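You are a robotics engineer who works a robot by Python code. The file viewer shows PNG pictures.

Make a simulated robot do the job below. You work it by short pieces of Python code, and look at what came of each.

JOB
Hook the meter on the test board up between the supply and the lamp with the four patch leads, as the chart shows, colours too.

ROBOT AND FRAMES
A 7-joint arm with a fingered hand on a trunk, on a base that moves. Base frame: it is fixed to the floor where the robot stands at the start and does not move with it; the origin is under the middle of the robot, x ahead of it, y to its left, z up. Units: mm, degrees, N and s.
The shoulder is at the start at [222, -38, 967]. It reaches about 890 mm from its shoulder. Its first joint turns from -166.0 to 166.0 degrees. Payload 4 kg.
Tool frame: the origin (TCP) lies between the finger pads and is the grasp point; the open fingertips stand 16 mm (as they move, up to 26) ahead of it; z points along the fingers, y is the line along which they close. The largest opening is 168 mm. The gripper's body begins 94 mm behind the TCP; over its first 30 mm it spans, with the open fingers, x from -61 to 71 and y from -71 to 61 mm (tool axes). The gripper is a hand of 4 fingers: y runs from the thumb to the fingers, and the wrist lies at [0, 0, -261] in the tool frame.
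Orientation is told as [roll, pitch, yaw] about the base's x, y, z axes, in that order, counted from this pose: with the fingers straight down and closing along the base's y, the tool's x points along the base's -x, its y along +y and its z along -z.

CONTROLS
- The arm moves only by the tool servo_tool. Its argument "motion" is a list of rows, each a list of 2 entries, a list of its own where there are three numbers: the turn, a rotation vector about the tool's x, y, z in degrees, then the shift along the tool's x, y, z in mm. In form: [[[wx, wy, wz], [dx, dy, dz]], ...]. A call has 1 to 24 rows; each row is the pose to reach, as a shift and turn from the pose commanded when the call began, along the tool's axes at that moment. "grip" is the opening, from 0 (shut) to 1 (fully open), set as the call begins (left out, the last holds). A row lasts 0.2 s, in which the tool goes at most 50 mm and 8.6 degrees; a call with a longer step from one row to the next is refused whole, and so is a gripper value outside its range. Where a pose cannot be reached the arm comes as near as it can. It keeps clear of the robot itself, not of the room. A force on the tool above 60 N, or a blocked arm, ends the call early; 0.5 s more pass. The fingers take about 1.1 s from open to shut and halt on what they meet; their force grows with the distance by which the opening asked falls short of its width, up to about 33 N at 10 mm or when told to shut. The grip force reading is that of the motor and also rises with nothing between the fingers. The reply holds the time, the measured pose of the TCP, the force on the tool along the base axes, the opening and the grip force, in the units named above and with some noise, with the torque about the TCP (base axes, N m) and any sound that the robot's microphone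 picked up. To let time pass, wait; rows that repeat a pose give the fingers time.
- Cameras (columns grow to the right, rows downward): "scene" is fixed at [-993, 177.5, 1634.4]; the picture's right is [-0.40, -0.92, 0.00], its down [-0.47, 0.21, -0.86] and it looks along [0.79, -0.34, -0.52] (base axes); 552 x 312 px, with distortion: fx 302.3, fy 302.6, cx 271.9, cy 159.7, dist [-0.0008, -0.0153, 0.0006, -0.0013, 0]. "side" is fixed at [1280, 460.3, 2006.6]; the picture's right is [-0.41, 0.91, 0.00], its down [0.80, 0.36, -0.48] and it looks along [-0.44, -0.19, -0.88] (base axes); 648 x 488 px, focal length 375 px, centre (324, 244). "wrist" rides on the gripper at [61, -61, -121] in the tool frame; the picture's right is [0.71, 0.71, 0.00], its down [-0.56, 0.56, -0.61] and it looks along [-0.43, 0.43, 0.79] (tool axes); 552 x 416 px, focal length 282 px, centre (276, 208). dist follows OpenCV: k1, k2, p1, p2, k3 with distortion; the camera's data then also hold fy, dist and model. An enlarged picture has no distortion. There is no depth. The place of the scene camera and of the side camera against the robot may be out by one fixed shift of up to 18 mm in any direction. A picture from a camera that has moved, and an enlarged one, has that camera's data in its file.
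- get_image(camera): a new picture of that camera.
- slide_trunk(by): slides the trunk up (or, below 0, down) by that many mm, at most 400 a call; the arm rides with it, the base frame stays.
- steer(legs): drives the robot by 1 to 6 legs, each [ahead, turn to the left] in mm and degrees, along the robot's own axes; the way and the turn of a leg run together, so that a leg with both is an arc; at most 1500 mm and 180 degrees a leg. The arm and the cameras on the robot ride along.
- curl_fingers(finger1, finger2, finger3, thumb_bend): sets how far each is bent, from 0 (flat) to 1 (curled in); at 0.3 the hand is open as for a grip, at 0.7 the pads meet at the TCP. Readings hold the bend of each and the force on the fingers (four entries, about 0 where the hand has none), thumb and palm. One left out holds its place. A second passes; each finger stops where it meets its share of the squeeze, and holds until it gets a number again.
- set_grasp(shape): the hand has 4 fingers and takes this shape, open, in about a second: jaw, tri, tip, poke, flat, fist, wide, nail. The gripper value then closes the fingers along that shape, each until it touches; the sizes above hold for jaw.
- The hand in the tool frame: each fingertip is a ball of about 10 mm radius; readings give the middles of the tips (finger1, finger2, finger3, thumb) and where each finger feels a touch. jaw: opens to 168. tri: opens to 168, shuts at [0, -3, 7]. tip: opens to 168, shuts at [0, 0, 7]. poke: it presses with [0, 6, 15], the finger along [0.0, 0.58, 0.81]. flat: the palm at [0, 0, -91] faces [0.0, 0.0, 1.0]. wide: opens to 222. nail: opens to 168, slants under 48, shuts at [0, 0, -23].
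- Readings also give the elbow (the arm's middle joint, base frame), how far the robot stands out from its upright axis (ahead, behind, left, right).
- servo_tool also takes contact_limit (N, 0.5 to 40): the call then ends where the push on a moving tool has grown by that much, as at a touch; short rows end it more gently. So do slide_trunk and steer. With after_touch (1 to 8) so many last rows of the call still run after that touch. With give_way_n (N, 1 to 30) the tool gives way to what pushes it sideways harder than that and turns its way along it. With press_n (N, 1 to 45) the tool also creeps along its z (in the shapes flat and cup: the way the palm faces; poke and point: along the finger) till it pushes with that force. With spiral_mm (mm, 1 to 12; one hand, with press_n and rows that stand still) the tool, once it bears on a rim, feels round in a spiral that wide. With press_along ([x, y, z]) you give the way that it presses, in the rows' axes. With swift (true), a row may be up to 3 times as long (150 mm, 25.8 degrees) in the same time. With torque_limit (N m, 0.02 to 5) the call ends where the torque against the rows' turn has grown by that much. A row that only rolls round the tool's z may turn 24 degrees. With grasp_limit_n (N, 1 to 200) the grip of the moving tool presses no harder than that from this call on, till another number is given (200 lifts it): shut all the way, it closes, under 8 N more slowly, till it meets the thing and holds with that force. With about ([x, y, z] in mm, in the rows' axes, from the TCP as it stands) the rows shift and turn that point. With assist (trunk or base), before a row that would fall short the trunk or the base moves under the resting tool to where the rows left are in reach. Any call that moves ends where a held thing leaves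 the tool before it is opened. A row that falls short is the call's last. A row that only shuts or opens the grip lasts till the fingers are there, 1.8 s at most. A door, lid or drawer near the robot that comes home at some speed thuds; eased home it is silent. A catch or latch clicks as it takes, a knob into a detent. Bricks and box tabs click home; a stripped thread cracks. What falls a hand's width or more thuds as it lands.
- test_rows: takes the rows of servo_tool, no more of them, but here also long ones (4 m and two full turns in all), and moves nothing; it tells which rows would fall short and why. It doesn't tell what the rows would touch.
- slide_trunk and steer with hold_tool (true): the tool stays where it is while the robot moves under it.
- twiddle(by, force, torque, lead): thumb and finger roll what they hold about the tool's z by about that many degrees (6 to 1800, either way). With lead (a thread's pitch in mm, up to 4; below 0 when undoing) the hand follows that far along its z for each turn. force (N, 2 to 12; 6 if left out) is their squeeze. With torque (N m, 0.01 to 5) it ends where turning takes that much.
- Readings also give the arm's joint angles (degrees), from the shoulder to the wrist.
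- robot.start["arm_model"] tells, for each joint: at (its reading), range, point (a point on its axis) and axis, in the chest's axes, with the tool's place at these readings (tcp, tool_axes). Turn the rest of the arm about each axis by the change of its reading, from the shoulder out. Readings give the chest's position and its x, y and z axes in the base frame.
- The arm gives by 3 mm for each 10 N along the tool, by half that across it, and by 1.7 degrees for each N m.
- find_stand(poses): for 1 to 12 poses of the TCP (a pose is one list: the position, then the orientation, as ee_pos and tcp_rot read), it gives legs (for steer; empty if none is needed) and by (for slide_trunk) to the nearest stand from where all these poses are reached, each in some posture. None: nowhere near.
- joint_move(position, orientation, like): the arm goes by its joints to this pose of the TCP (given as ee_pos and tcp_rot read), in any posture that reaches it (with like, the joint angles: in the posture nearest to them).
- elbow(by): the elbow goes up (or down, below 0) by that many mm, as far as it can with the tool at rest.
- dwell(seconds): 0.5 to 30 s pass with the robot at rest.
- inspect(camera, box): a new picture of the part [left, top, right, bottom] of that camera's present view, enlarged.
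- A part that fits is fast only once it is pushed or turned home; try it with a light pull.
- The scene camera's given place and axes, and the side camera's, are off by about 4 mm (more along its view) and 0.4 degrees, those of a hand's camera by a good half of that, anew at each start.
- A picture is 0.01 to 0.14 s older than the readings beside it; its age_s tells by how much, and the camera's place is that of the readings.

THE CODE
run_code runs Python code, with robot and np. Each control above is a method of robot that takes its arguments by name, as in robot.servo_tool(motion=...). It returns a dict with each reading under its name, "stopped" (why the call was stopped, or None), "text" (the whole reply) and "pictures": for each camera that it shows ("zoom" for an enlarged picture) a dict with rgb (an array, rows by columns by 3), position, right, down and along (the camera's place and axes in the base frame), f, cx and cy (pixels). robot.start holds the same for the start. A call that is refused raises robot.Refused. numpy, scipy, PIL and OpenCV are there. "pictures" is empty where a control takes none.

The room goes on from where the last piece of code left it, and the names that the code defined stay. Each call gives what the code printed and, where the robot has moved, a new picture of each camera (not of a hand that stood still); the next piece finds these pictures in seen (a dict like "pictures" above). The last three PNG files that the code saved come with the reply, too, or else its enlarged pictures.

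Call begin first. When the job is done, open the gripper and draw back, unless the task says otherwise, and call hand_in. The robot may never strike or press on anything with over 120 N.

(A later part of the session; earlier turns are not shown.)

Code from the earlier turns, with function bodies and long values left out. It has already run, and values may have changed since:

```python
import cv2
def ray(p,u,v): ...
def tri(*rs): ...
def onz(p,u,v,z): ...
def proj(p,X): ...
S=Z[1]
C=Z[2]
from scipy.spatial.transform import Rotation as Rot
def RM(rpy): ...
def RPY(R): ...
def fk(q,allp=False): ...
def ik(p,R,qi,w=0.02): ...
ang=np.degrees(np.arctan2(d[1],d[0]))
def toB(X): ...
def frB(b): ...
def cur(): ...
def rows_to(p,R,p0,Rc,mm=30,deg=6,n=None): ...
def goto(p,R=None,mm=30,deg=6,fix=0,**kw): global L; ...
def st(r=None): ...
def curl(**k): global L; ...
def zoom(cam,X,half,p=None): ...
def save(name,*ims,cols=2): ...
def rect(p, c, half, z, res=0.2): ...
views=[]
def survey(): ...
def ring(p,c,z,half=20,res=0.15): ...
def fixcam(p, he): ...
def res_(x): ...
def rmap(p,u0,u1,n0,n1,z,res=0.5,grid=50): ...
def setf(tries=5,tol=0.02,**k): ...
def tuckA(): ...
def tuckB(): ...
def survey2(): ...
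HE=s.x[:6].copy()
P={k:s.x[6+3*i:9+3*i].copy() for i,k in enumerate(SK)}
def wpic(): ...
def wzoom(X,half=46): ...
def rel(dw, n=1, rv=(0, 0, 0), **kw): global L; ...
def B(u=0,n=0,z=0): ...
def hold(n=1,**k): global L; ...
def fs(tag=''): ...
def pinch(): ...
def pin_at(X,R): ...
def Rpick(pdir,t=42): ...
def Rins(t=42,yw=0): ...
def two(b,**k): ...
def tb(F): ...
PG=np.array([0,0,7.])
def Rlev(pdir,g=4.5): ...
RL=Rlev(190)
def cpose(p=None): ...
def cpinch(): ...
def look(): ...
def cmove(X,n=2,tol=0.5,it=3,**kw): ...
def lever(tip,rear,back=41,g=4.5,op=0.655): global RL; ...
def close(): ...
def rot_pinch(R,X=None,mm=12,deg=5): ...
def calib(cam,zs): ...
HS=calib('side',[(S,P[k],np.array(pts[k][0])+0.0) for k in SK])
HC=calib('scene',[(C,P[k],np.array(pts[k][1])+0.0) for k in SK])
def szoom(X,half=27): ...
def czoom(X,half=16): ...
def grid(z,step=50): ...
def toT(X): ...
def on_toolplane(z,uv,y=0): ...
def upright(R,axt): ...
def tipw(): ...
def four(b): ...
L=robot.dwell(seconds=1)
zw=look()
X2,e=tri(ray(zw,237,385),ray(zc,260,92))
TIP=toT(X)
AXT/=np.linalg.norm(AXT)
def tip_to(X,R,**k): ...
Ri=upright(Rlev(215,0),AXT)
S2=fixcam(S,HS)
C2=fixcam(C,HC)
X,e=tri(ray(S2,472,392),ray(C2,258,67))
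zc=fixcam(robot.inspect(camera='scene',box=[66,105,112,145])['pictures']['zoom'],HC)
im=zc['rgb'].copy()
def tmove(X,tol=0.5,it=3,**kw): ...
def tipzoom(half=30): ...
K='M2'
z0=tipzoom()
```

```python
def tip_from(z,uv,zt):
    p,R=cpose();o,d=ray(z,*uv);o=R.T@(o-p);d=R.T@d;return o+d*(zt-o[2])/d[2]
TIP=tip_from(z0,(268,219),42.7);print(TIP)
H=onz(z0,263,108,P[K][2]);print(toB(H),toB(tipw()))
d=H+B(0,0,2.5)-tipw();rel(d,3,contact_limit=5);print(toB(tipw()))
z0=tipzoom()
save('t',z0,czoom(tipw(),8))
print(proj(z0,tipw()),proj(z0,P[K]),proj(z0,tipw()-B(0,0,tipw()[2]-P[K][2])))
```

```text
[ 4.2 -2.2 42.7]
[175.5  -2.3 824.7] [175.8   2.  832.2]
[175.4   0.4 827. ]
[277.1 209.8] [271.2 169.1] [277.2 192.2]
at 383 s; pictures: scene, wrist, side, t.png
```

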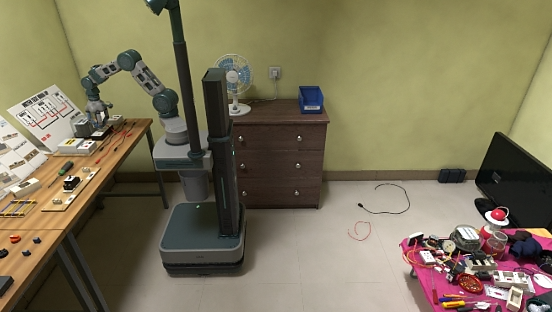

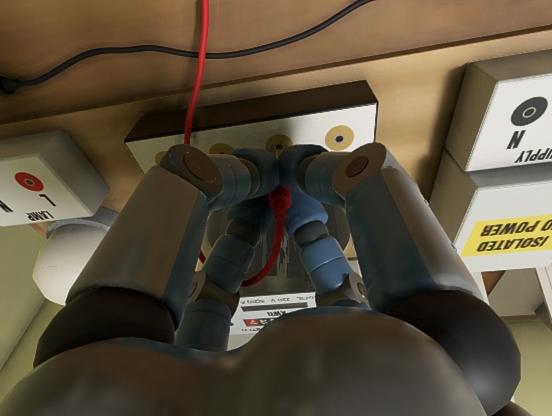

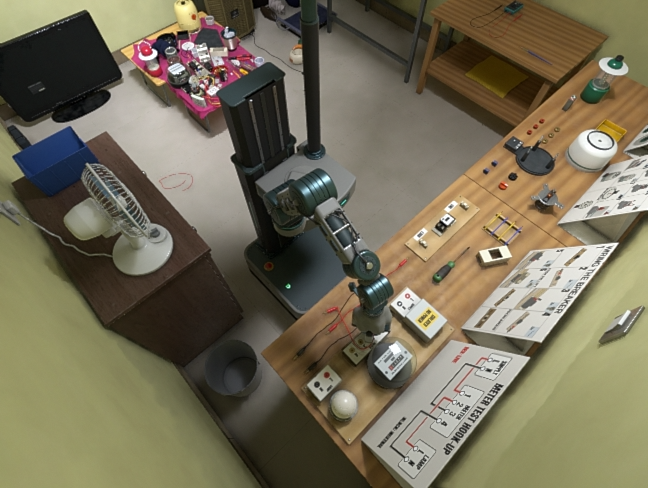

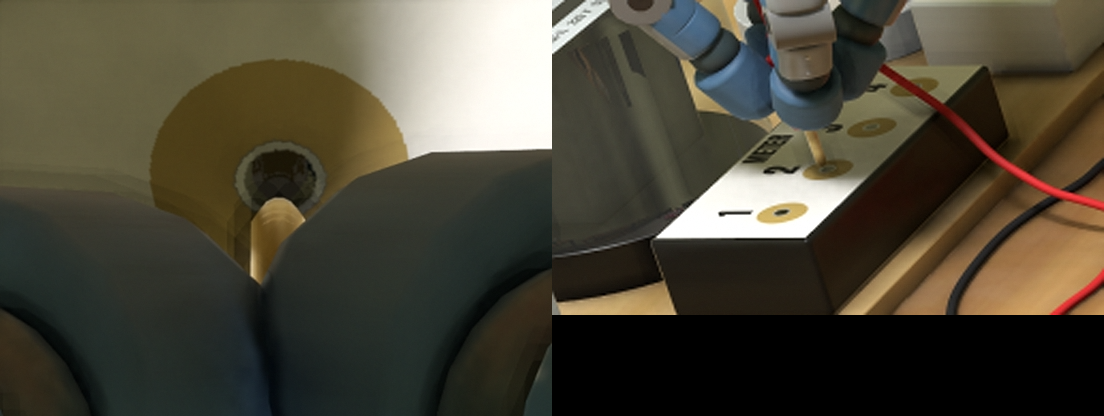

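```python
rel(B(-0.1,-1.2,0),1)
z0=tipzoom();zc0=czoom(tipw(),8)
for i in range(4):
    rel(B(0,0,-1.5),2);hold(2);print(toB(tipw()),tb(np.array(L['mean force'])),L['finger forces'])
    if L['mean force'][2]>2.5: break
z1=tipzoom()
save('t',z0,zc0,z1,czoom(tipw(),8))
```

```text
[177.6  -1.7 824.8] [ 0.1  0.  -0.5] [8.2, 8.2, 7.8, 0.0, 8.7, 0.0]
[177.2  -1.5 824.3] [-0.3  0.1 -0. ] [8.3, 8.2, 7.8, 0.1, 8.8, 0.1]
[176.8  -2.3 824. ] [-0.1 -0.1  0.1] [8.1, 8.3, 7.9, 0.1, 8.7, 0.1]
[175.4  -1.7 822.3] [ 0.2 -0.2 -0.2] [8.2, 8.2, 7.7, 0.0, 8.8, 0.0]
at 388 s; pictures: scene, wrist, side, t.png
```

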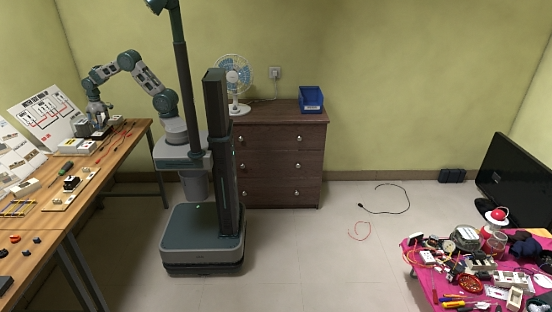

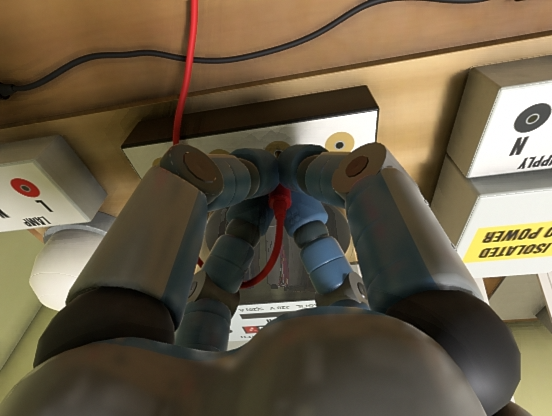

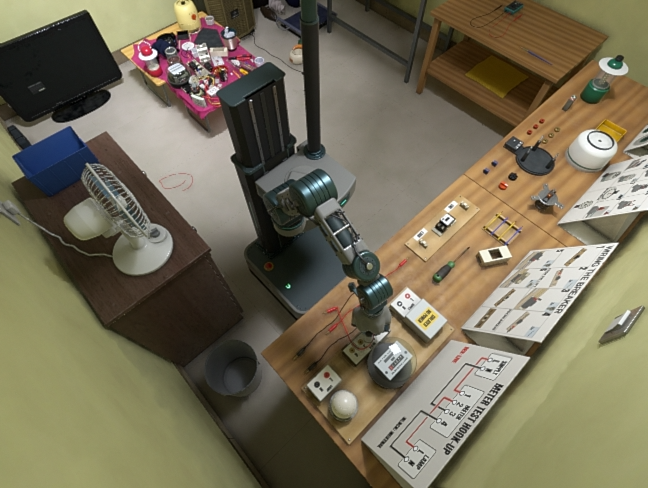

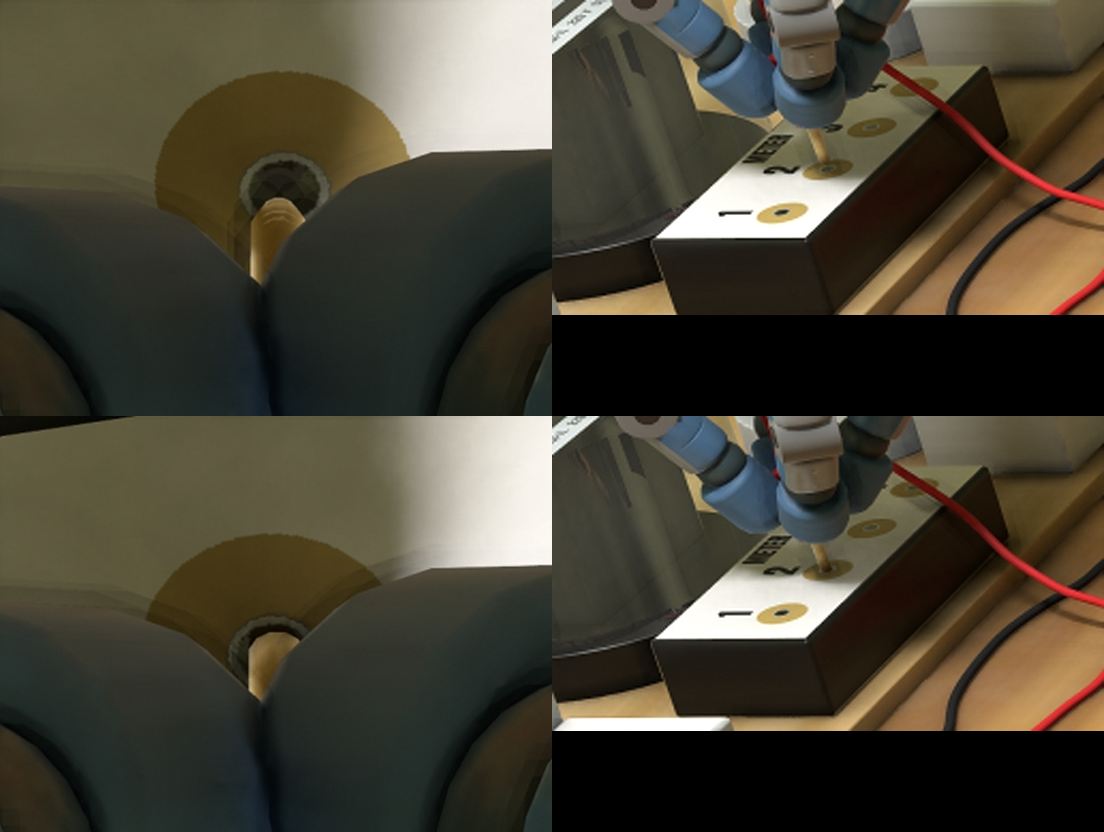

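```python
def snd():
    return [l for l in L['text'].split('\n') if 'sound' in l.lower() or 'click' in l.lower() or 'heard' in l.lower()]
def push(n=10,step=2,fmax=14):
    for i in range(n):
        rel(B(0,0,-step),2);s=snd();hold(2);F=tb(np.array(L['mean force']))
        print(toB(tipw()),F,L['finger forces'],s+snd())
        if F[2]>fmax or np.hypot(F[0],F[1])>6: break
push(10)
save('t',tipzoom(60),czoom(P[K]+B(0,0,15),10))
```

```text
[177.   -3.2 819.7] [-0.  -0.4  1.6] [8.4, 8.3, 7.9, 0.1, 9.2, 0.0] []
[177.4  -2.3 818.9] [-0.6  0.1  3.7] [8.9, 8.6, 8.0, 0.0, 9.3, 0.0] []
[175.3  -1.8 815.9] [-0.1 -0.1  2.7] [8.7, 8.6, 8.0, 0.0, 9.1, 0.0] []
[175.7  -1.7 814.1] [0.1 0.3 2.8] [8.7, 8.6, 7.9, 0.1, 9.4, 0.0] []
[177.3  -2.5 814.1] [-0.4 -0.9  4.2] [8.8, 8.6, 6.2, 0.0, 10.2, 0.1] []
[176.   -2.5 812.8] [-0.  -1.4  6.3] [4.4, 8.7, 6.4, 0.0, 10.6, 0.0] []
[175.8  -2.7 811.2] [-0.2 -0.9  7.9] [5.0, 9.1, 7.1, 0.1, 10.8, 0.0] []
[176.3  -2.  810.4] [ 0.4 -1.1  9.5] [5.1, 9.3, 7.4, 0.0, 11.1, 0.0] []
[176.5  -1.8 807.8] [ 0.6 -1.9  9. ] [4.1, 8.9, 8.8, 0.0, 10.5, 0.0] []
[175.3  -2.5 804.9] [ 1.6 -0.5  9. ] [4.0, 9.0, 8.9, 0.0, 10.5, 0.1] ['heard: snap']
at 401 s; pictures: scene, wrist, side, t.png
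```

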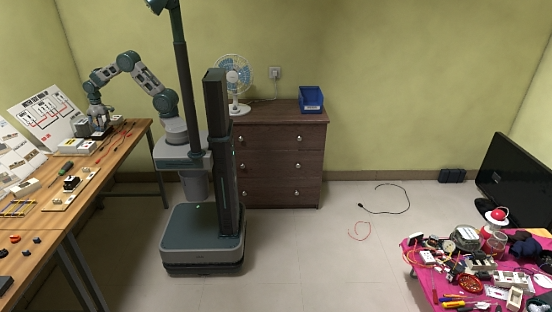

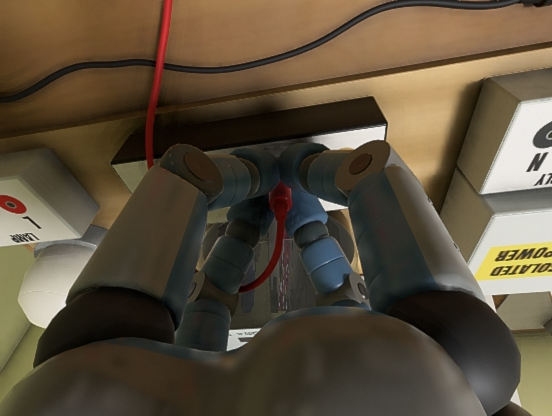

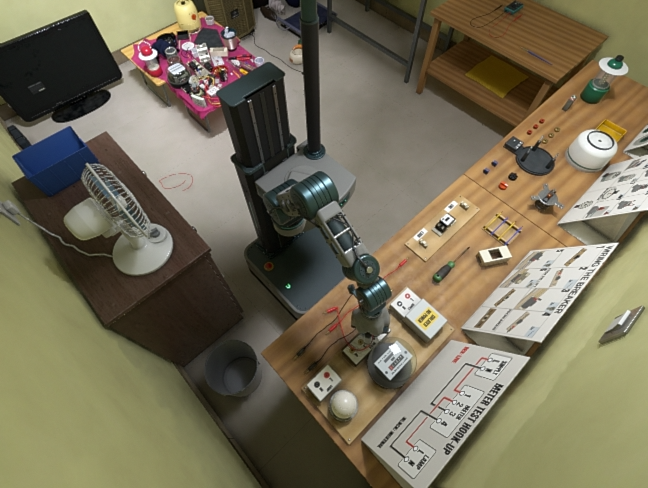

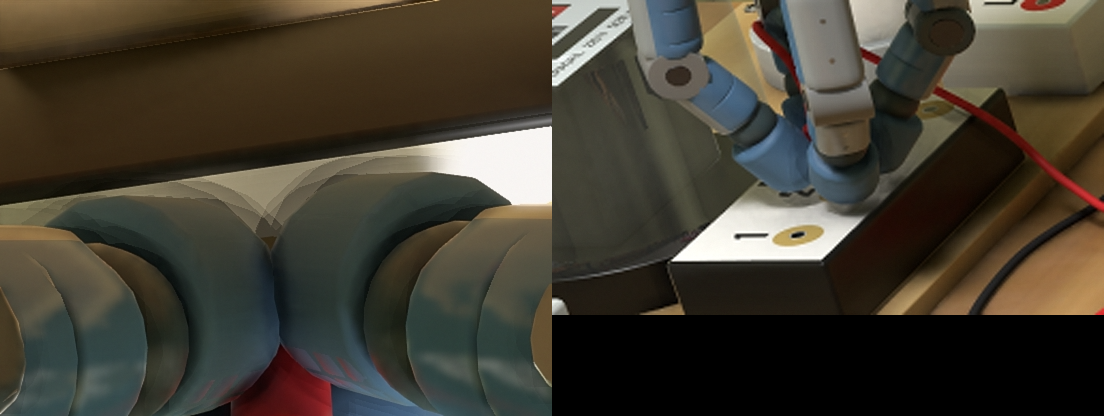

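```python
push(2,1.2,13);fs()
for i in range(8):
    rel(B(0,0,1),1);s=snd();hold(2);F=tb(np.array(L['mean force']));print(toB(tipw()),F,s+snd())
    if F[2]<-1.5: break
```

```text
[175.5  -2.3 804.7] [ 1.  -1.1 10.7] [4.2, 9.2, 9.0, 0.0, 10.8, 0.1] []
[175.6  -2.1 804.6] [ 1.5 -2.5 13.3] [4.6, 9.3, 9.2, 0.0, 11.6, 0.1] []
 bend [0.67, 0.68, 0.69, 0.7] tips [[13.8, -0.5, 8.3], [0.1, 13.7, 7.4], [-12.7, 0.5, 8.5], [0.2, -10.4, 7.5]] ff [4.6, 9.3, 9.2, 0.0, 11.6, 0.1] touch [[6.8, -0.2, 9.0], [0.1, 7.7, 6.7], [-5.4, 0.0, 7.3], [-0.1, -3.4, 7.8]] F [0.43, -2.85, 13.26] pinch [177.7  -0.8 841.6]
[175.6  -2.3 804.6] [ 1.9 -0.8 11. ] []
[175.5  -2.4 804.7] [ 1.5 -2.1  9.5] []
[175.5  -2.5 804.8] [2.1 0.  7. ] []
[175.7  -1.7 805.2] [ 1.7 -1.5  4.8] []
[175.7  -1.7 805.2] [ 2.  -1.3  5.1] []
[175.7  -1.7 805.4] [ 1.8 -1.6  3.1] []
[175.6  -1.8 805.5] [ 1.7 -1.6  0.7] []
[176.   -2.6 805.2] [ 1.8 -1.5 -1.1] []
at 410 s; pictures: scene, wrist, side
```

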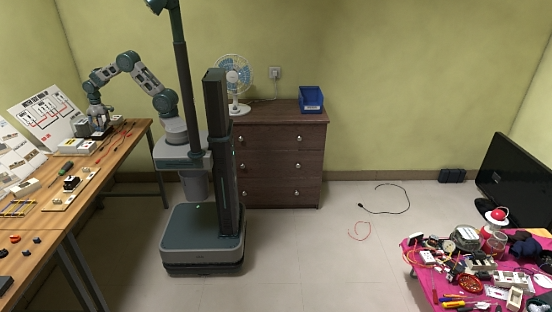

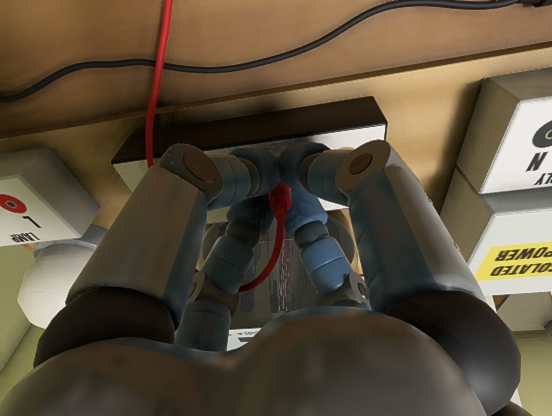

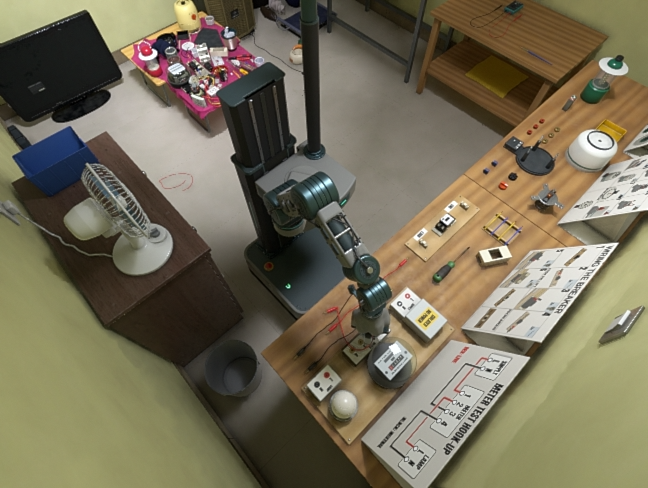

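```python
def release(b1=0.645,b2=0.6,up=110):
    rel(B(0,0,-0.5),1)
    four(b1);four(b1);fs('open')
    rel(B(0,0,22),6,contact_limit=5,grasp_limit_n=200);fs()
    four(b2)
    rel(B(0,0,up-22),12,contact_limit=5);fs()
release()
save('t',czoom(frB([200,-60,830]),30),szoom(frB([200,-60,820]),60))
```

```text
open bend [0.64, 0.64, 0.64, 0.64] tips [[21.4, 0.2, 6.8], [0.1, 21.5, 6.8], [-22.2, 0.2, 6.9], [0.3, -21.3, 6.9]] ff [0.0, 0.0, 0.0, 0.0, 0.0, 0.0] touch None F [0.23, -0.4, -0.06] pinch [176.7  -1.1 842.1]
 bend [0.64, 0.64, 0.64, 0.64] tips [[21.4, 0.2, 6.8], [0.1, 21.5, 6.8], [-22.2, 0.2, 6.9], [0.3, -21.3, 6.9]] ff [0.0, 0.1, 0.0, 0.0, 0.0, 0.1] touch None F [0.3, 0.9, 0.0] pinch [177.1   0.3 865. ]
 bend [0.6, 0.6, 0.6, 0.6] tips [[30.8, -0.5, 7.1], [0.1, 30.1, 6.9], [-30.9, -0.2, 6.3], [-0.4, -30.5, 7.2]] ff [0.1, 0.1, 0.0, 0.0, 0.0, 0.0] touch None F [0.2, 0.6, 0.4] pinch [177.9  -0.3 952.7]
at 418 s; pictures: scene, wrist, side, t.png
```

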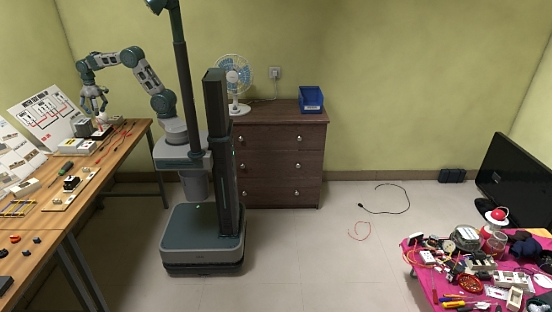

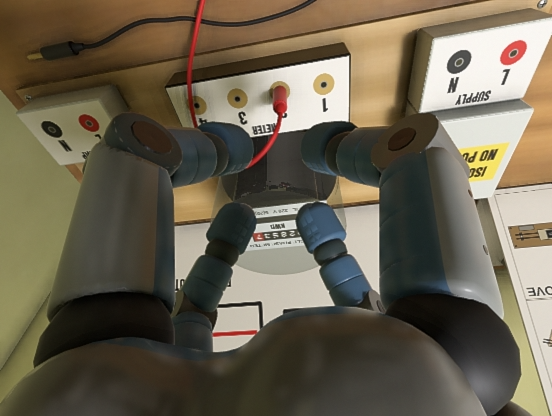

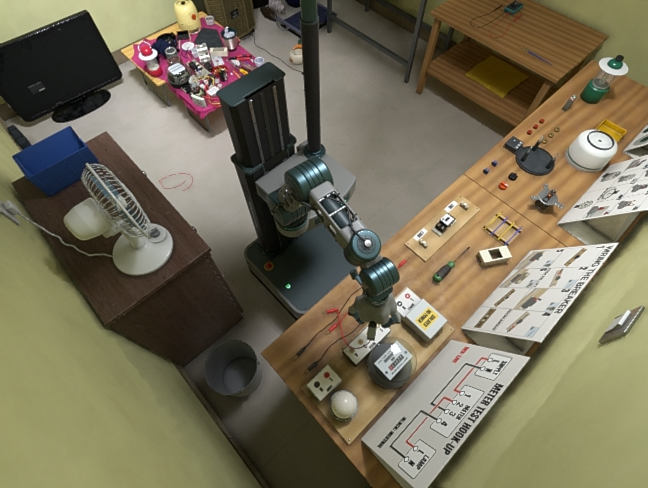

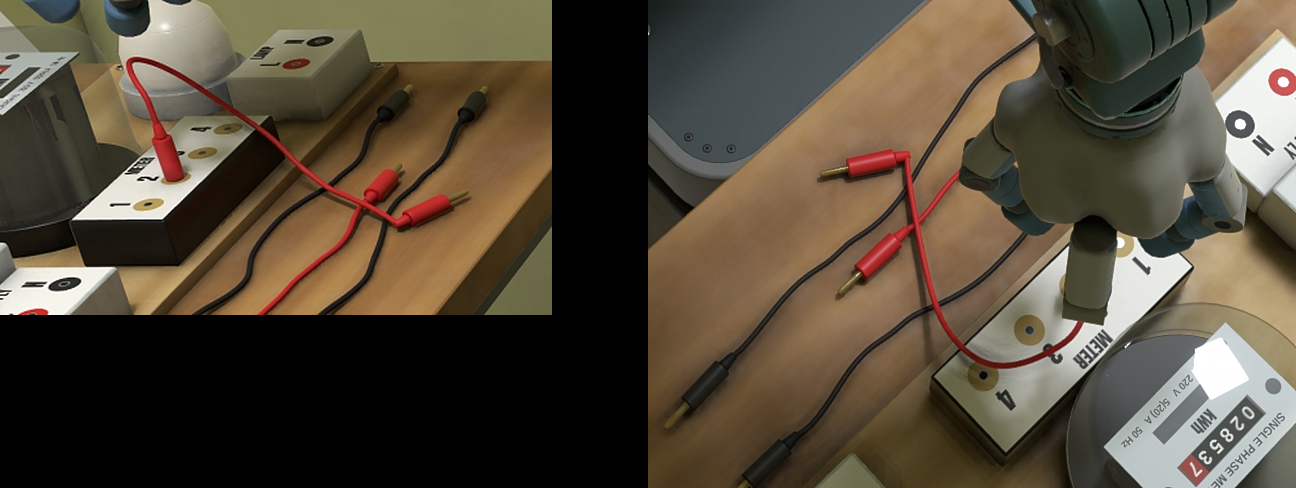

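```python
MA=dict(press='finger1',pair=('finger2','thumb_bend'),back='finger3',phi=0)
MB=dict(press='thumb_bend',pair=('finger1','finger3'),back='finger2',phi=90)
FI={'finger1':0,'finger2':1,'finger3':2,'thumb_bend':4}
def ff(n): return L['finger forces'][FI[n]]
def Rlev(pd,g=4.5): return RM([0,g,ang+pd+180])@Rot.from_euler('z',M['phi'],degrees=True).as_matrix()
def fd(press=None,pair=None,back=None):
    d={}
    if press is not None: d[M['press']]=press
    if pair is not None: d[M['pair'][0]]=pair;d[M['pair'][1]]=pair
    if back is not None: d[M['back']]=back
    return d
def look(half=75):
    Rg=cur()[1]@Rot.from_euler('z',-M['phi'],degrees=True).as_matrix()
    return wzoom(pinch()+Rg@np.array([8,0,12]),half)
M=MB
goto(pin_at(frB([215,-130,950]),Rlev(-30)),Rlev(-30));st()
setf(**fd(0.4,0.45,0.3))
goto(pin_at(frB([235,-148,870]),Rlev(-30)),Rlev(-30));st()
z1=wzoom(frB([238,-148,786]),80)
save('t',z1,rmap(z1,195,285,-190,-100,786,0.18,10))
```

```text
B [ 213.4 -129.3  956.5] rot [-4.3, -0.1, 37.1] F [-0.6, 1.0, 0.6] q [67.3, -58.3, 7.6, 104.4, 11.3, 69.0, -79.2]
B [ 235.2 -148.9  876.7] rot [-4.3, 0.0, 37.0] F [-0.3, 0.0, -0.3] q [71.0, -58.0, 13.2, 114.1, 7.0, 53.9, -78.1]
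at 423 s; pictures: scene, wrist, side, t.png
```

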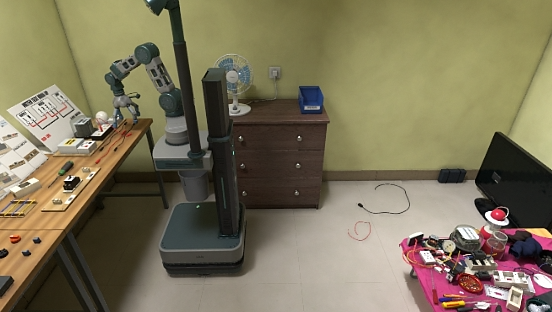

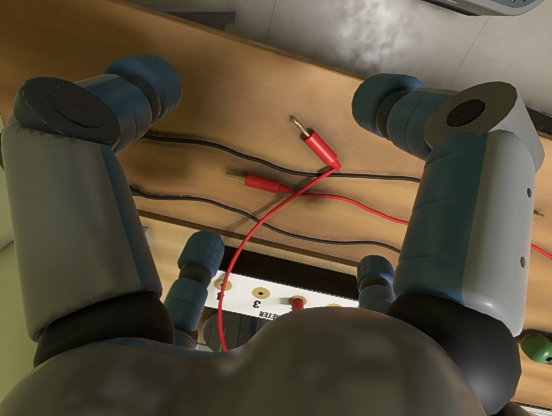

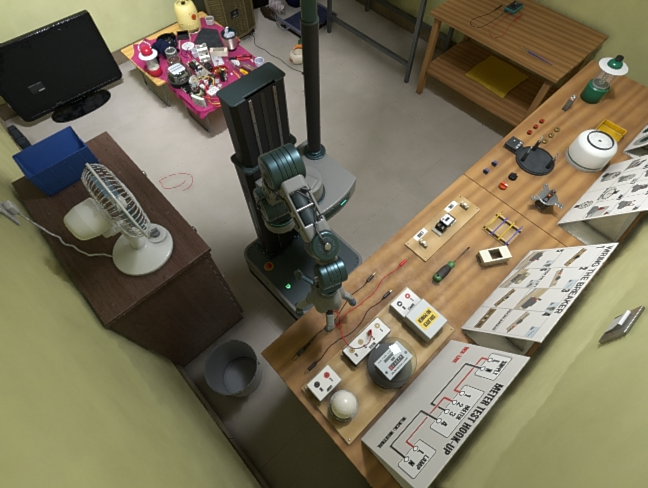

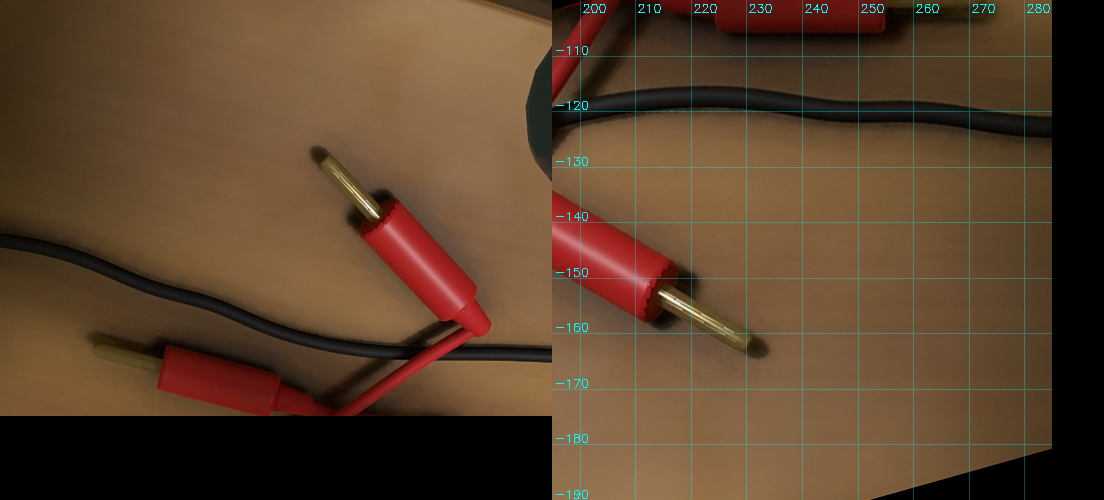

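```python
setf(**fd(0.45,0.5,0.0))
goto(pin_at(frB([200,-144,828]),Rlev(-30)),Rlev(-30));st()
z1=wzoom(frB([203,-146,788]),80);zc=czoom(frB([203,-146,795]),12)
save('t',z1,rmap(z1,160,250,-185,-105,787,0.18,10),zc)
```

```text
short by 3.1 0.1 clock: 428.4
ee_pos: [891.3, 326.7, 836.0]
tcp_rot: [-4.4, -0.1, 37.0]
wrist_force: [0.2, 0.1, 0.4]
ft_torque: [0.03, 0.0, -0.02]
finger_gap: 66.2
gripper_force: 0.1
shape: fingers
bend: [0.5, 0.06, 0.5, 0.45]
finger forces: [0.1, 0.0, 0.1, 0.1, 0.1, 0.1]
fingertips: [[52.8, -0.5, 7.2], [-0.2, 123.1
B [ 198.  -141.2  836. ] rot [-4.4, -0.1, 37.0] F [0.2, 0.1, 0.4] q [68.1, -60.4, 17.0, 118.8, 5.9, 45.8, -71.3]
at 428 s; pictures: scene, wrist, side, t.png
```

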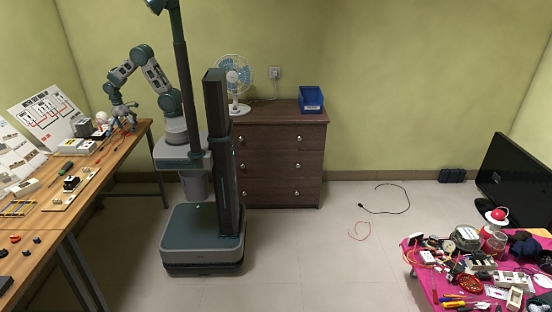

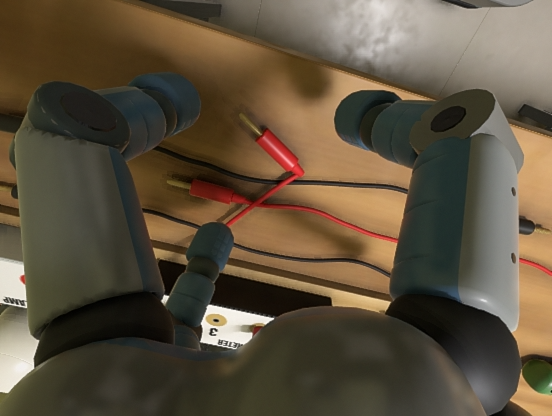

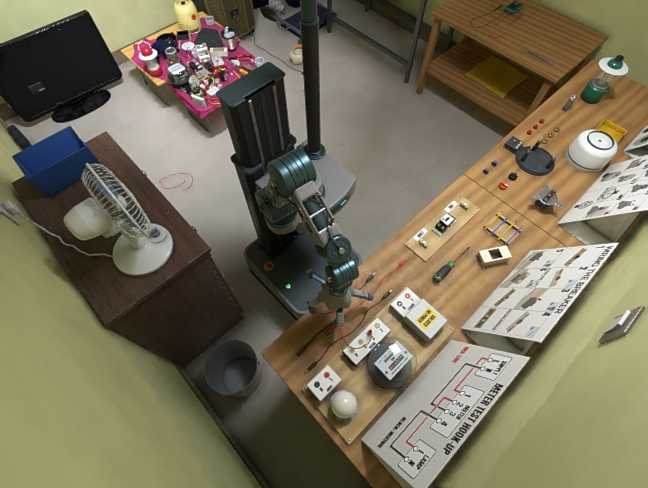

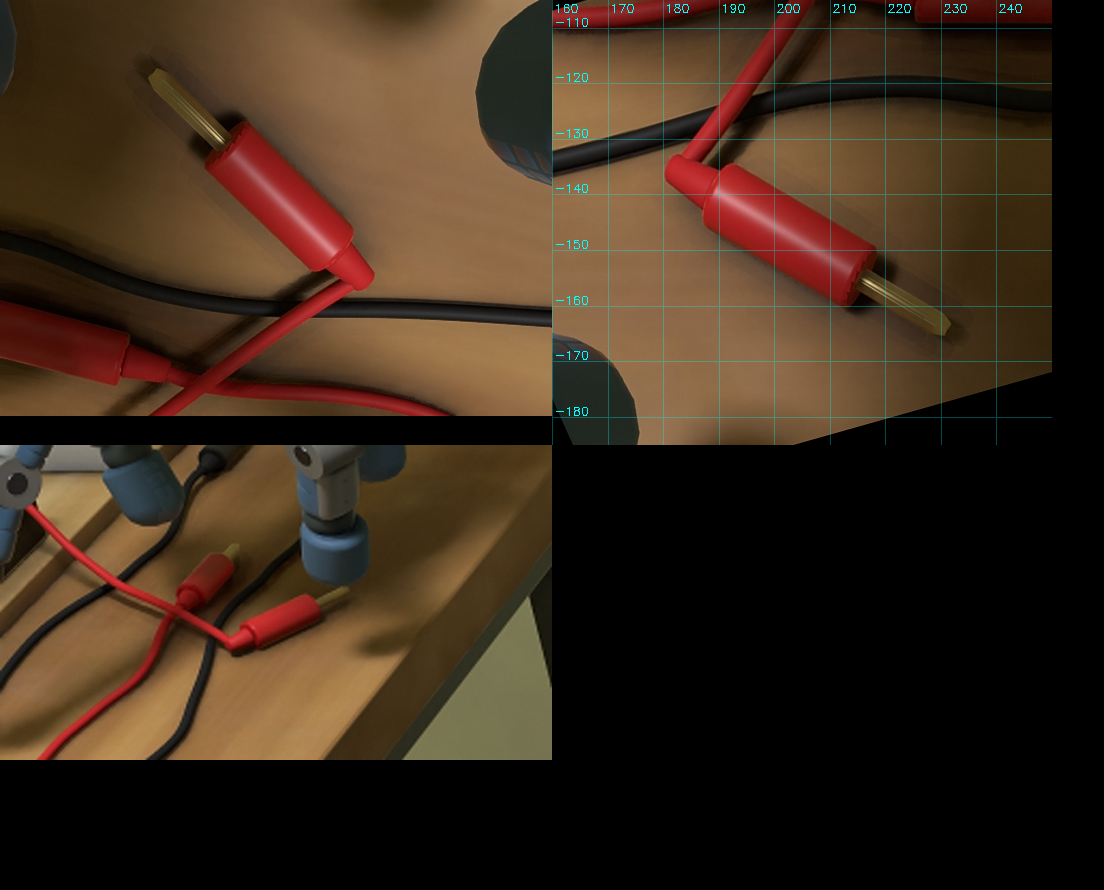

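```python
def move_rel_from(p0,Rc,p,R,mm=10,deg=5,**kw):
    global L
    L=robot.servo_tool(motion=rows_to(p,R,p0,Rc,mm,deg),**kw)
    if L['stopped']: print('STOP',L['stopped'])
def lever1(tip,rear,back=38,g=4.5,op=0.665,pb=0.60,bb=0.0):
    # call without moving after the picture from which tip and rear were read
    global RL,LV
    p0,Rc=cpose()
    tip=np.array(tip,float);rear=np.array(rear,float);a=(tip-rear)/np.linalg.norm(tip-rear)
    pd=np.degrees(np.arctan2(a[1],a[0]));c=tip-back*a;RL=Rlev(pd,g);LV=(c,a,pd)
    setf(**fd(pb,op,bb),tol=0.012,tries=4)
    move_rel_from(p0,Rc,pin_at(frB([c[0],c[1],779.3+24]),RL),RL);fs('hover');print(toB(cpinch()),c)
    return look(70)
def lever2():
    rel(B(0,0,-(0.5*(cpinch()[2]+pinch()[2])-794.0)),6,contact_limit=4);fs('low')
    for i in range(8):
        if max(ff(M['pair'][0]),ff(M['pair'][1]))>0.7 or max(L['finger forces'])>2.5 or L['wrist_force'][2]>4: break
        rel(B(0,0,-0.7),1)
    fs('down');print(toB(cpinch()))
    return look(70)
def close():
    hold(1,grasp_limit_n=10)
    for b in [0.678,0.695]:
        curl(**fd(pair=b));fs(b)
    z=look(70)
    rel(B(0,0,3),3);fs('up3')
    return z
z0=lever1((231.5,-164),(190,-139.8))
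def plugmap(z,zz=786.3):
    # map in the grasp frame: pinch at the cross, x to the right
    p,R=cpose();Rg=R@Rot.from_euler('z',-M['phi'],degrees=True).as_matrix();c=p+R@PG
    ex=Rg[:,0].copy();ex[2]=0;ex/=np.linalg.norm(ex);ey=np.cross([0,0,1],ex)
    xs=np.arange(-30,50,.15);ys=np.arange(25,-25,-.15);xx,yy=np.meshgrid(xs,ys)
    X=c+xx[...,None]*ex+yy[...,None]*ey;X[...,2]=zz
    d=X-z['position'];q=d@z['along']
    im=cv2.remap(z['rgb'],(z['cx']+z['f']*(d@z['right'])/q-.5).astype(np.float32),(z['cy']+z['f']*(d@z['down'])/q-.5).astype(np.float32),cv2.INTER_LINEAR)
    for x in range(-30,50,10): cv2.line(im,(int((x+30)/.15),0),(int((x+30)/.15),333),(0,255,255) if x==0 else (0,120,120),1)
    for y in (-6,0,6): cv2.line(im,(0,int((25-y)/.15)),(533,int((25-y)/.15)),(0,255,255) if y==0 else (0,120,120),1)
    return im
save('t',z0,plugmap(z0))
```

```text
hover bend [0.66, 0.06, 0.66, 0.6] tips [[18.4, -0.5, 7.1], [-0.2, 123.1, -12.9], [-18.2, -0.1, 6.9], [-0.5, -30.8, 7.3]] ff [0.0, 0.0, 0.0, 0.0, 0.1, 0.0] touch None F [0.1, -0.2, 0.1] pinch [ 197.1 -141.6  802. ]
[ 197.5 -142.5  802.1] [ 198.7 -144.9]
at 434 s; pictures: scene, wrist, side, t.png
```

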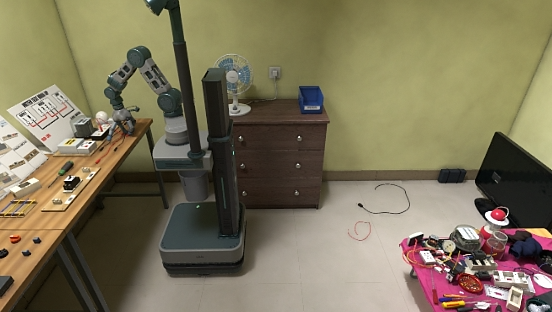

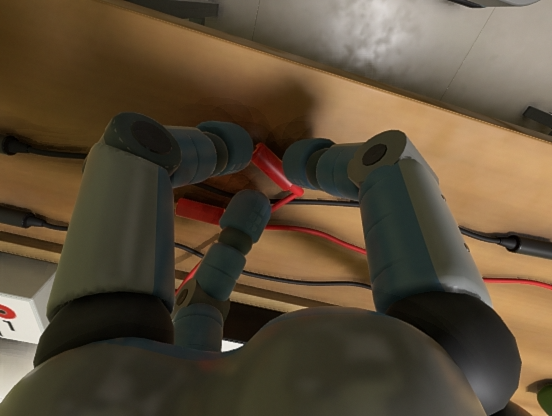

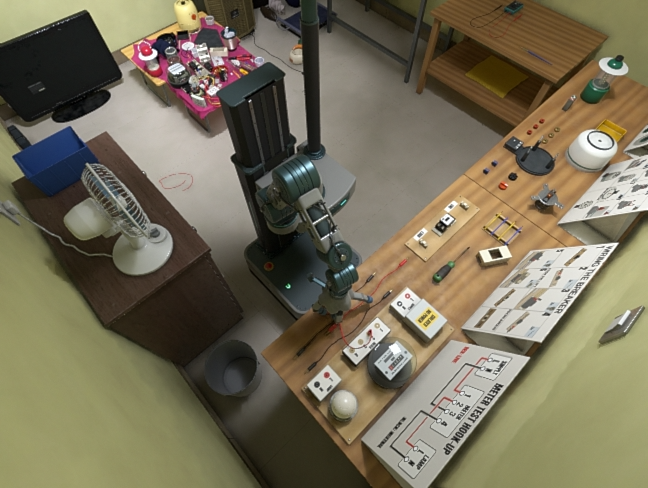

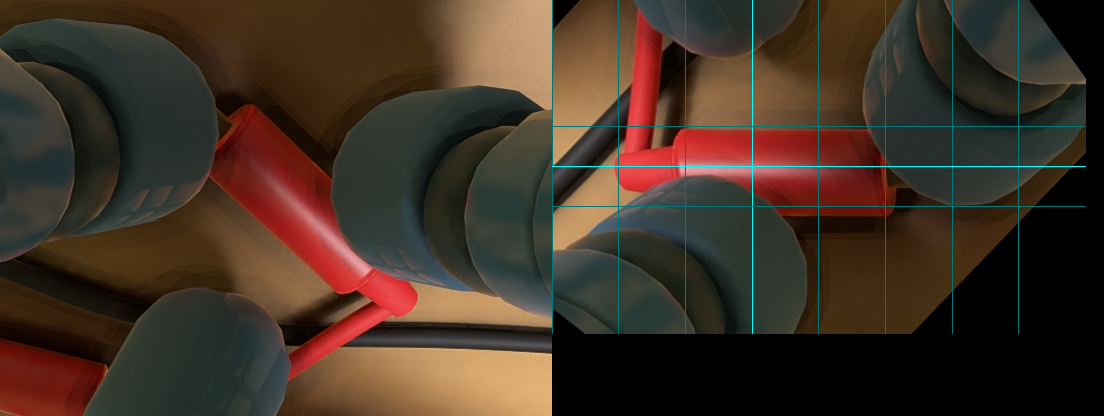

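```python
def gshift(dx,dy):
    c,a,pd=LV;v=dx*a+dy*np.array([-a[1],a[0]]);rel(B(v[0],v[1],0),1)
gshift(0,-0.8);curl(**fd(back=0.0))
z1=lever2();z2=close()
if min(ff(M['pair'][0]),ff(M['pair'][1]))>0.4: rel(B(0,0,10),4);fs()
save('t',z1,z2,look(70),czoom(pinch(),14))
```

```text
low bend [0.66, 0.06, 0.66, 0.6] tips [[18.4, -0.5, 7.1], [-0.2, 123.1, -12.9], [-18.2, -0.1, 6.9], [-0.5, -30.8, 7.3]] ff [0.0, 0.0, 0.1, 0.0, 0.6, 0.0] touch [None, None, None, [0.8, -27.1, 13.8]] F [0.7, -0.2, 0.8] pinch [ 197.8 -141.1  793.6]
down bend [0.66, 0.06, 0.66, 0.61] tips [[18.4, -0.5, 7.1], [-0.2, 123.1, -12.9], [-18.2, -0.1, 6.9], [-0.5, -30.8, 7.3]] ff [0.0, 0.0, 0.1, 0.1, 5.0, 0.0] touch [None, None, None, [1.0, -30.7, 18.1]] F [1.1, -0.2, 5.0] pinch [ 198.1 -143.3  794.2]
[ 197.3 -143.3  793. ]
0.678 bend [0.67, 0.0, 0.67, 0.6] tips [[15.9, -0.4, 6.5], [-0.4, 126.7, -14.3], [-16.1, -0.1, 7.2], [-0.2, -31.3, 6.9]] ff [0.0, 0.0, 0.1, 0.0, 2.7, 0.1] touch [None, None, None, [0.3, -32.7, 17.9]] F [0.34, -0.19, 3.05] pinch [ 198.4 -144.1  791.5]
0.695 bend [0.67, 0.0, 0.68, 0.59] tips [[14.4, 0.2, 7.9], [-0.4, 126.7, -14.3], [-12.8, -0.2, 7.8], [0.5, -32.8, 7.0]] ff [3.2, 0.0, 3.1, 0.0, 2.2, 0.1] touch [[6.5, -0.3, 8.1], None, [-4.3, -0.2, 7.7], [0.1, -35.3, 18.2]] F [0.53, -0.71, 3.4] pinch [ 197.7 -143.1  793.3]
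up3 bend [0.67, 0.0, 0.68, 0.6] tips [[14.4, 0.2, 7.9], [-0.4, 126.7, -14.3], [-12.9, 0.0, 7.2], [-0.5, -28.6, 7.1]] ff [2.7, 0.0, 2.8, 0.0, 0.0, 0.1] touch [[7.0, -0.5, 8.9], None, [-5.2, -0.3, 7.9], None] F [-0.4, -0.5, -0.5] pinch [ 197.2 -141.4  795. ]
 bend [0.67, 0.0, 0.69, 0.6] tips [[14.4, 0.2, 7.9], [-0.4, 126.7, -14.3], [-12.7, 0.5, 6.9], [0.0, -31.6, 6.9]] ff [3.4, 0.0, 3.4, 0.0, 0.0, 0.0] touch [[6.7, -0.8, 8.5], None, [-4.9, 0.0, 8.0], None] F [-0.4, 0.0, -0.3] pinch [ 196.7 -143.4  804.5]
at 444 s; pictures: scene, wrist, side, t.png
```

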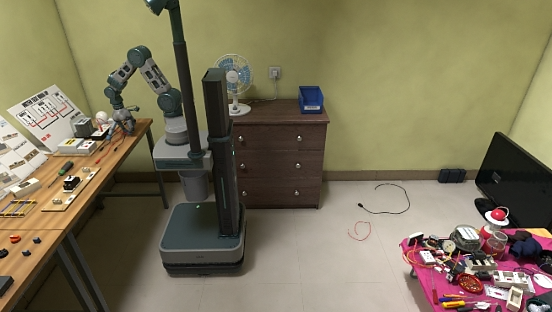

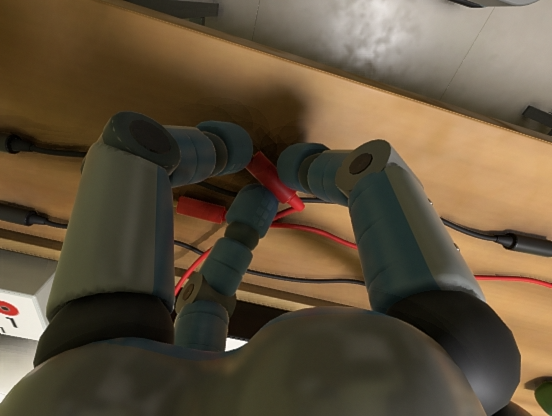

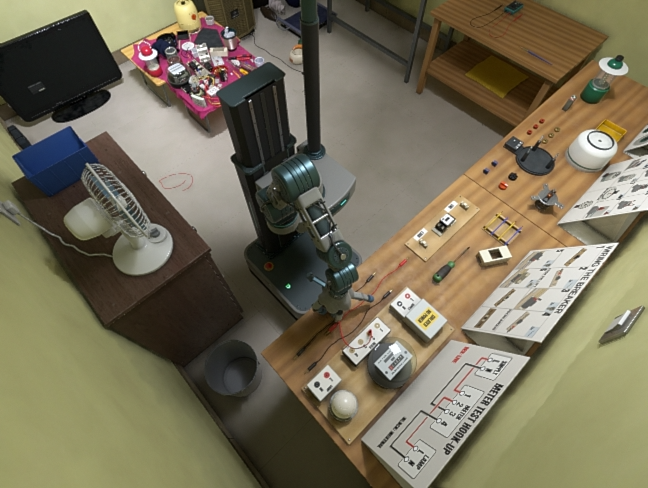

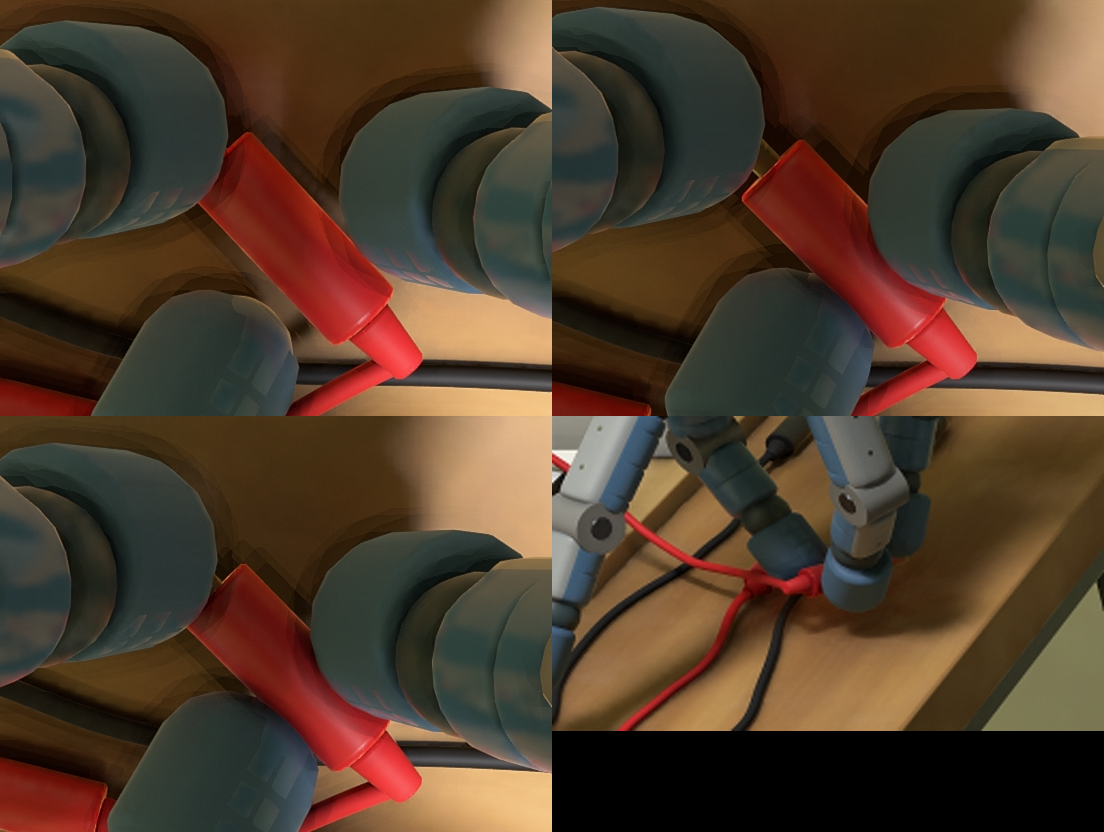

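```python
def held(): return min(ff(M['pair'][0]),ff(M['pair'][1]))>0.3
def pivot1():
    for b in [0.615,0.63]:
        curl(**fd(press=b));fs(b)
    z=look()
    for b in [0.4,0.56,0.62]: setf(**fd(back=b),tol=0.015)
    fs();return z,look()
def pivot2(seq=[(0.635,0.64),(0.645,0.655),(0.66,0.668),(0.675,0.68),(0.69,0.69)]):
    ims=[]
    for b1,b3 in seq:
        curl(**fd(press=b1,back=b3));fs((b1,b3));ims.append(look())
        if not held(): break
    return ims
rot_pinch(Rlev(LV[2],0),frB([203,-140,828]));fs()
ims=pivot1()
save('t',*ims,czoom(pinch(),16))
```

```text
bend [0.67, 0.0, 0.69, 0.6] tips [[14.4, 0.2, 7.9], [-0.4, 126.7, -14.3], [-12.7, 0.5, 6.9], [0.0, -31.6, 6.9]] ff [3.4, 0.0, 3.4, 0.0, 0.0, 0.0] touch [[6.9, 0.8, 9.0], None, [-5.1, -0.1, 7.8], None] F [-0.3, -0.5, 0.1] pinch [ 203.2 -139.9  828.8]
0.615 bend [0.68, 0.0, 0.67, 0.61] tips [[12.9, 0.1, 6.6], [-0.4, 126.7, -14.3], [-14.1, 0.1, 7.7], [1.2, -29.3, 6.9]] ff [3.5, 0.1, 3.4, 0.0, 0.1, 0.0] touch [[5.0, 0.0, 8.1], None, [-6.7, 0.0, 8.8], None] F [0.1, 0.12, -0.27] pinch [ 203.5 -139.7  828.3]
0.63 bend [0.7, 0.0, 0.69, 0.63] tips [[11.3, 0.1, 6.6], [-0.4, 126.7, -14.3], [-11.0, -0.2, 7.0], [0.0, -24.0, 6.4]] ff [0.0, 0.0, 0.0, 0.0, 0.0, 0.0] touch None F [-0.11, 0.09, 0.01] pinch [ 203.5 -139.6  828.4]
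 bend [0.69, 0.61, 0.69, 0.63] tips [[11.4, 0.4, 7.3], [0.1, 29.9, 7.7], [-12.4, 0.1, 6.8], [0.0, -24.0, 6.4]] ff [0.1, 0.0, 0.0, 0.0, 0.0, 0.1] touch None F [-0.01, 0.14, -0.03] pinch [ 203.5 -139.6  828.4]
at 457 s; pictures: scene, wrist, side, t.png
```

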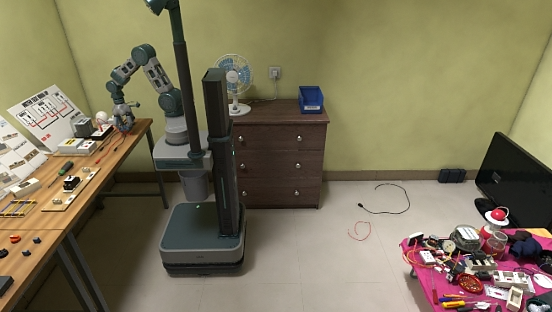

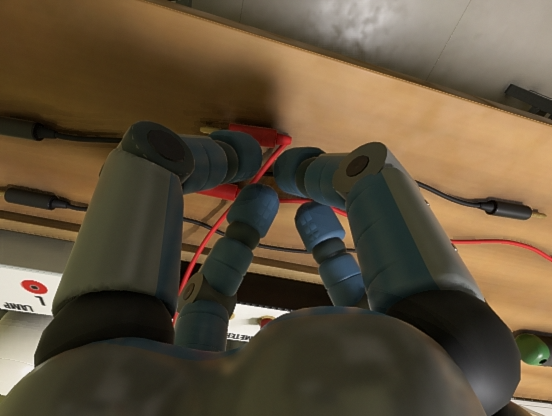

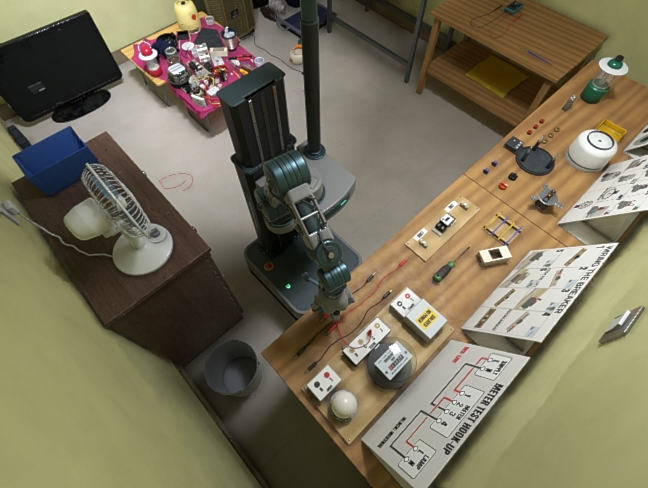

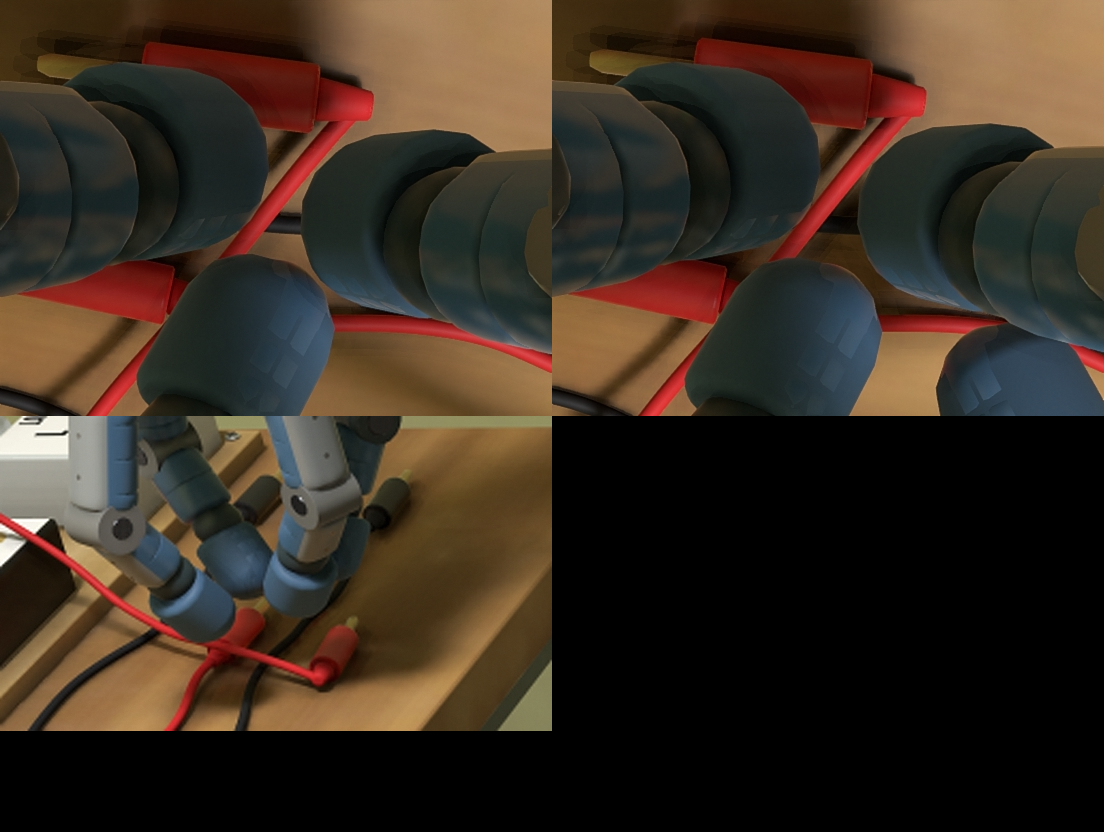

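```python
hold(1,grasp_limit_n=200)
setf(**fd(0.45,0.5,0.0))
goto(pin_at(frB([212,-145,828]),Rlev(-5)),Rlev(-5));st()
z1=wzoom(frB([215,-146,788]),80);zc=czoom(frB([213,-146,795]),12)
save('t',z1,rmap(z1,170,260,-185,-105,786.3,0.18,10),zc)
```

```text
B [ 212.  -145.2  834. ] rot [-4.3, 0.3, 62.0] F [0.7, 0.6, -0.6] q [72.3, -63.4, 17.5, 118.0, 6.0, 44.5, -97.5]
at 464 s; pictures: scene, wrist, side, t.png
```

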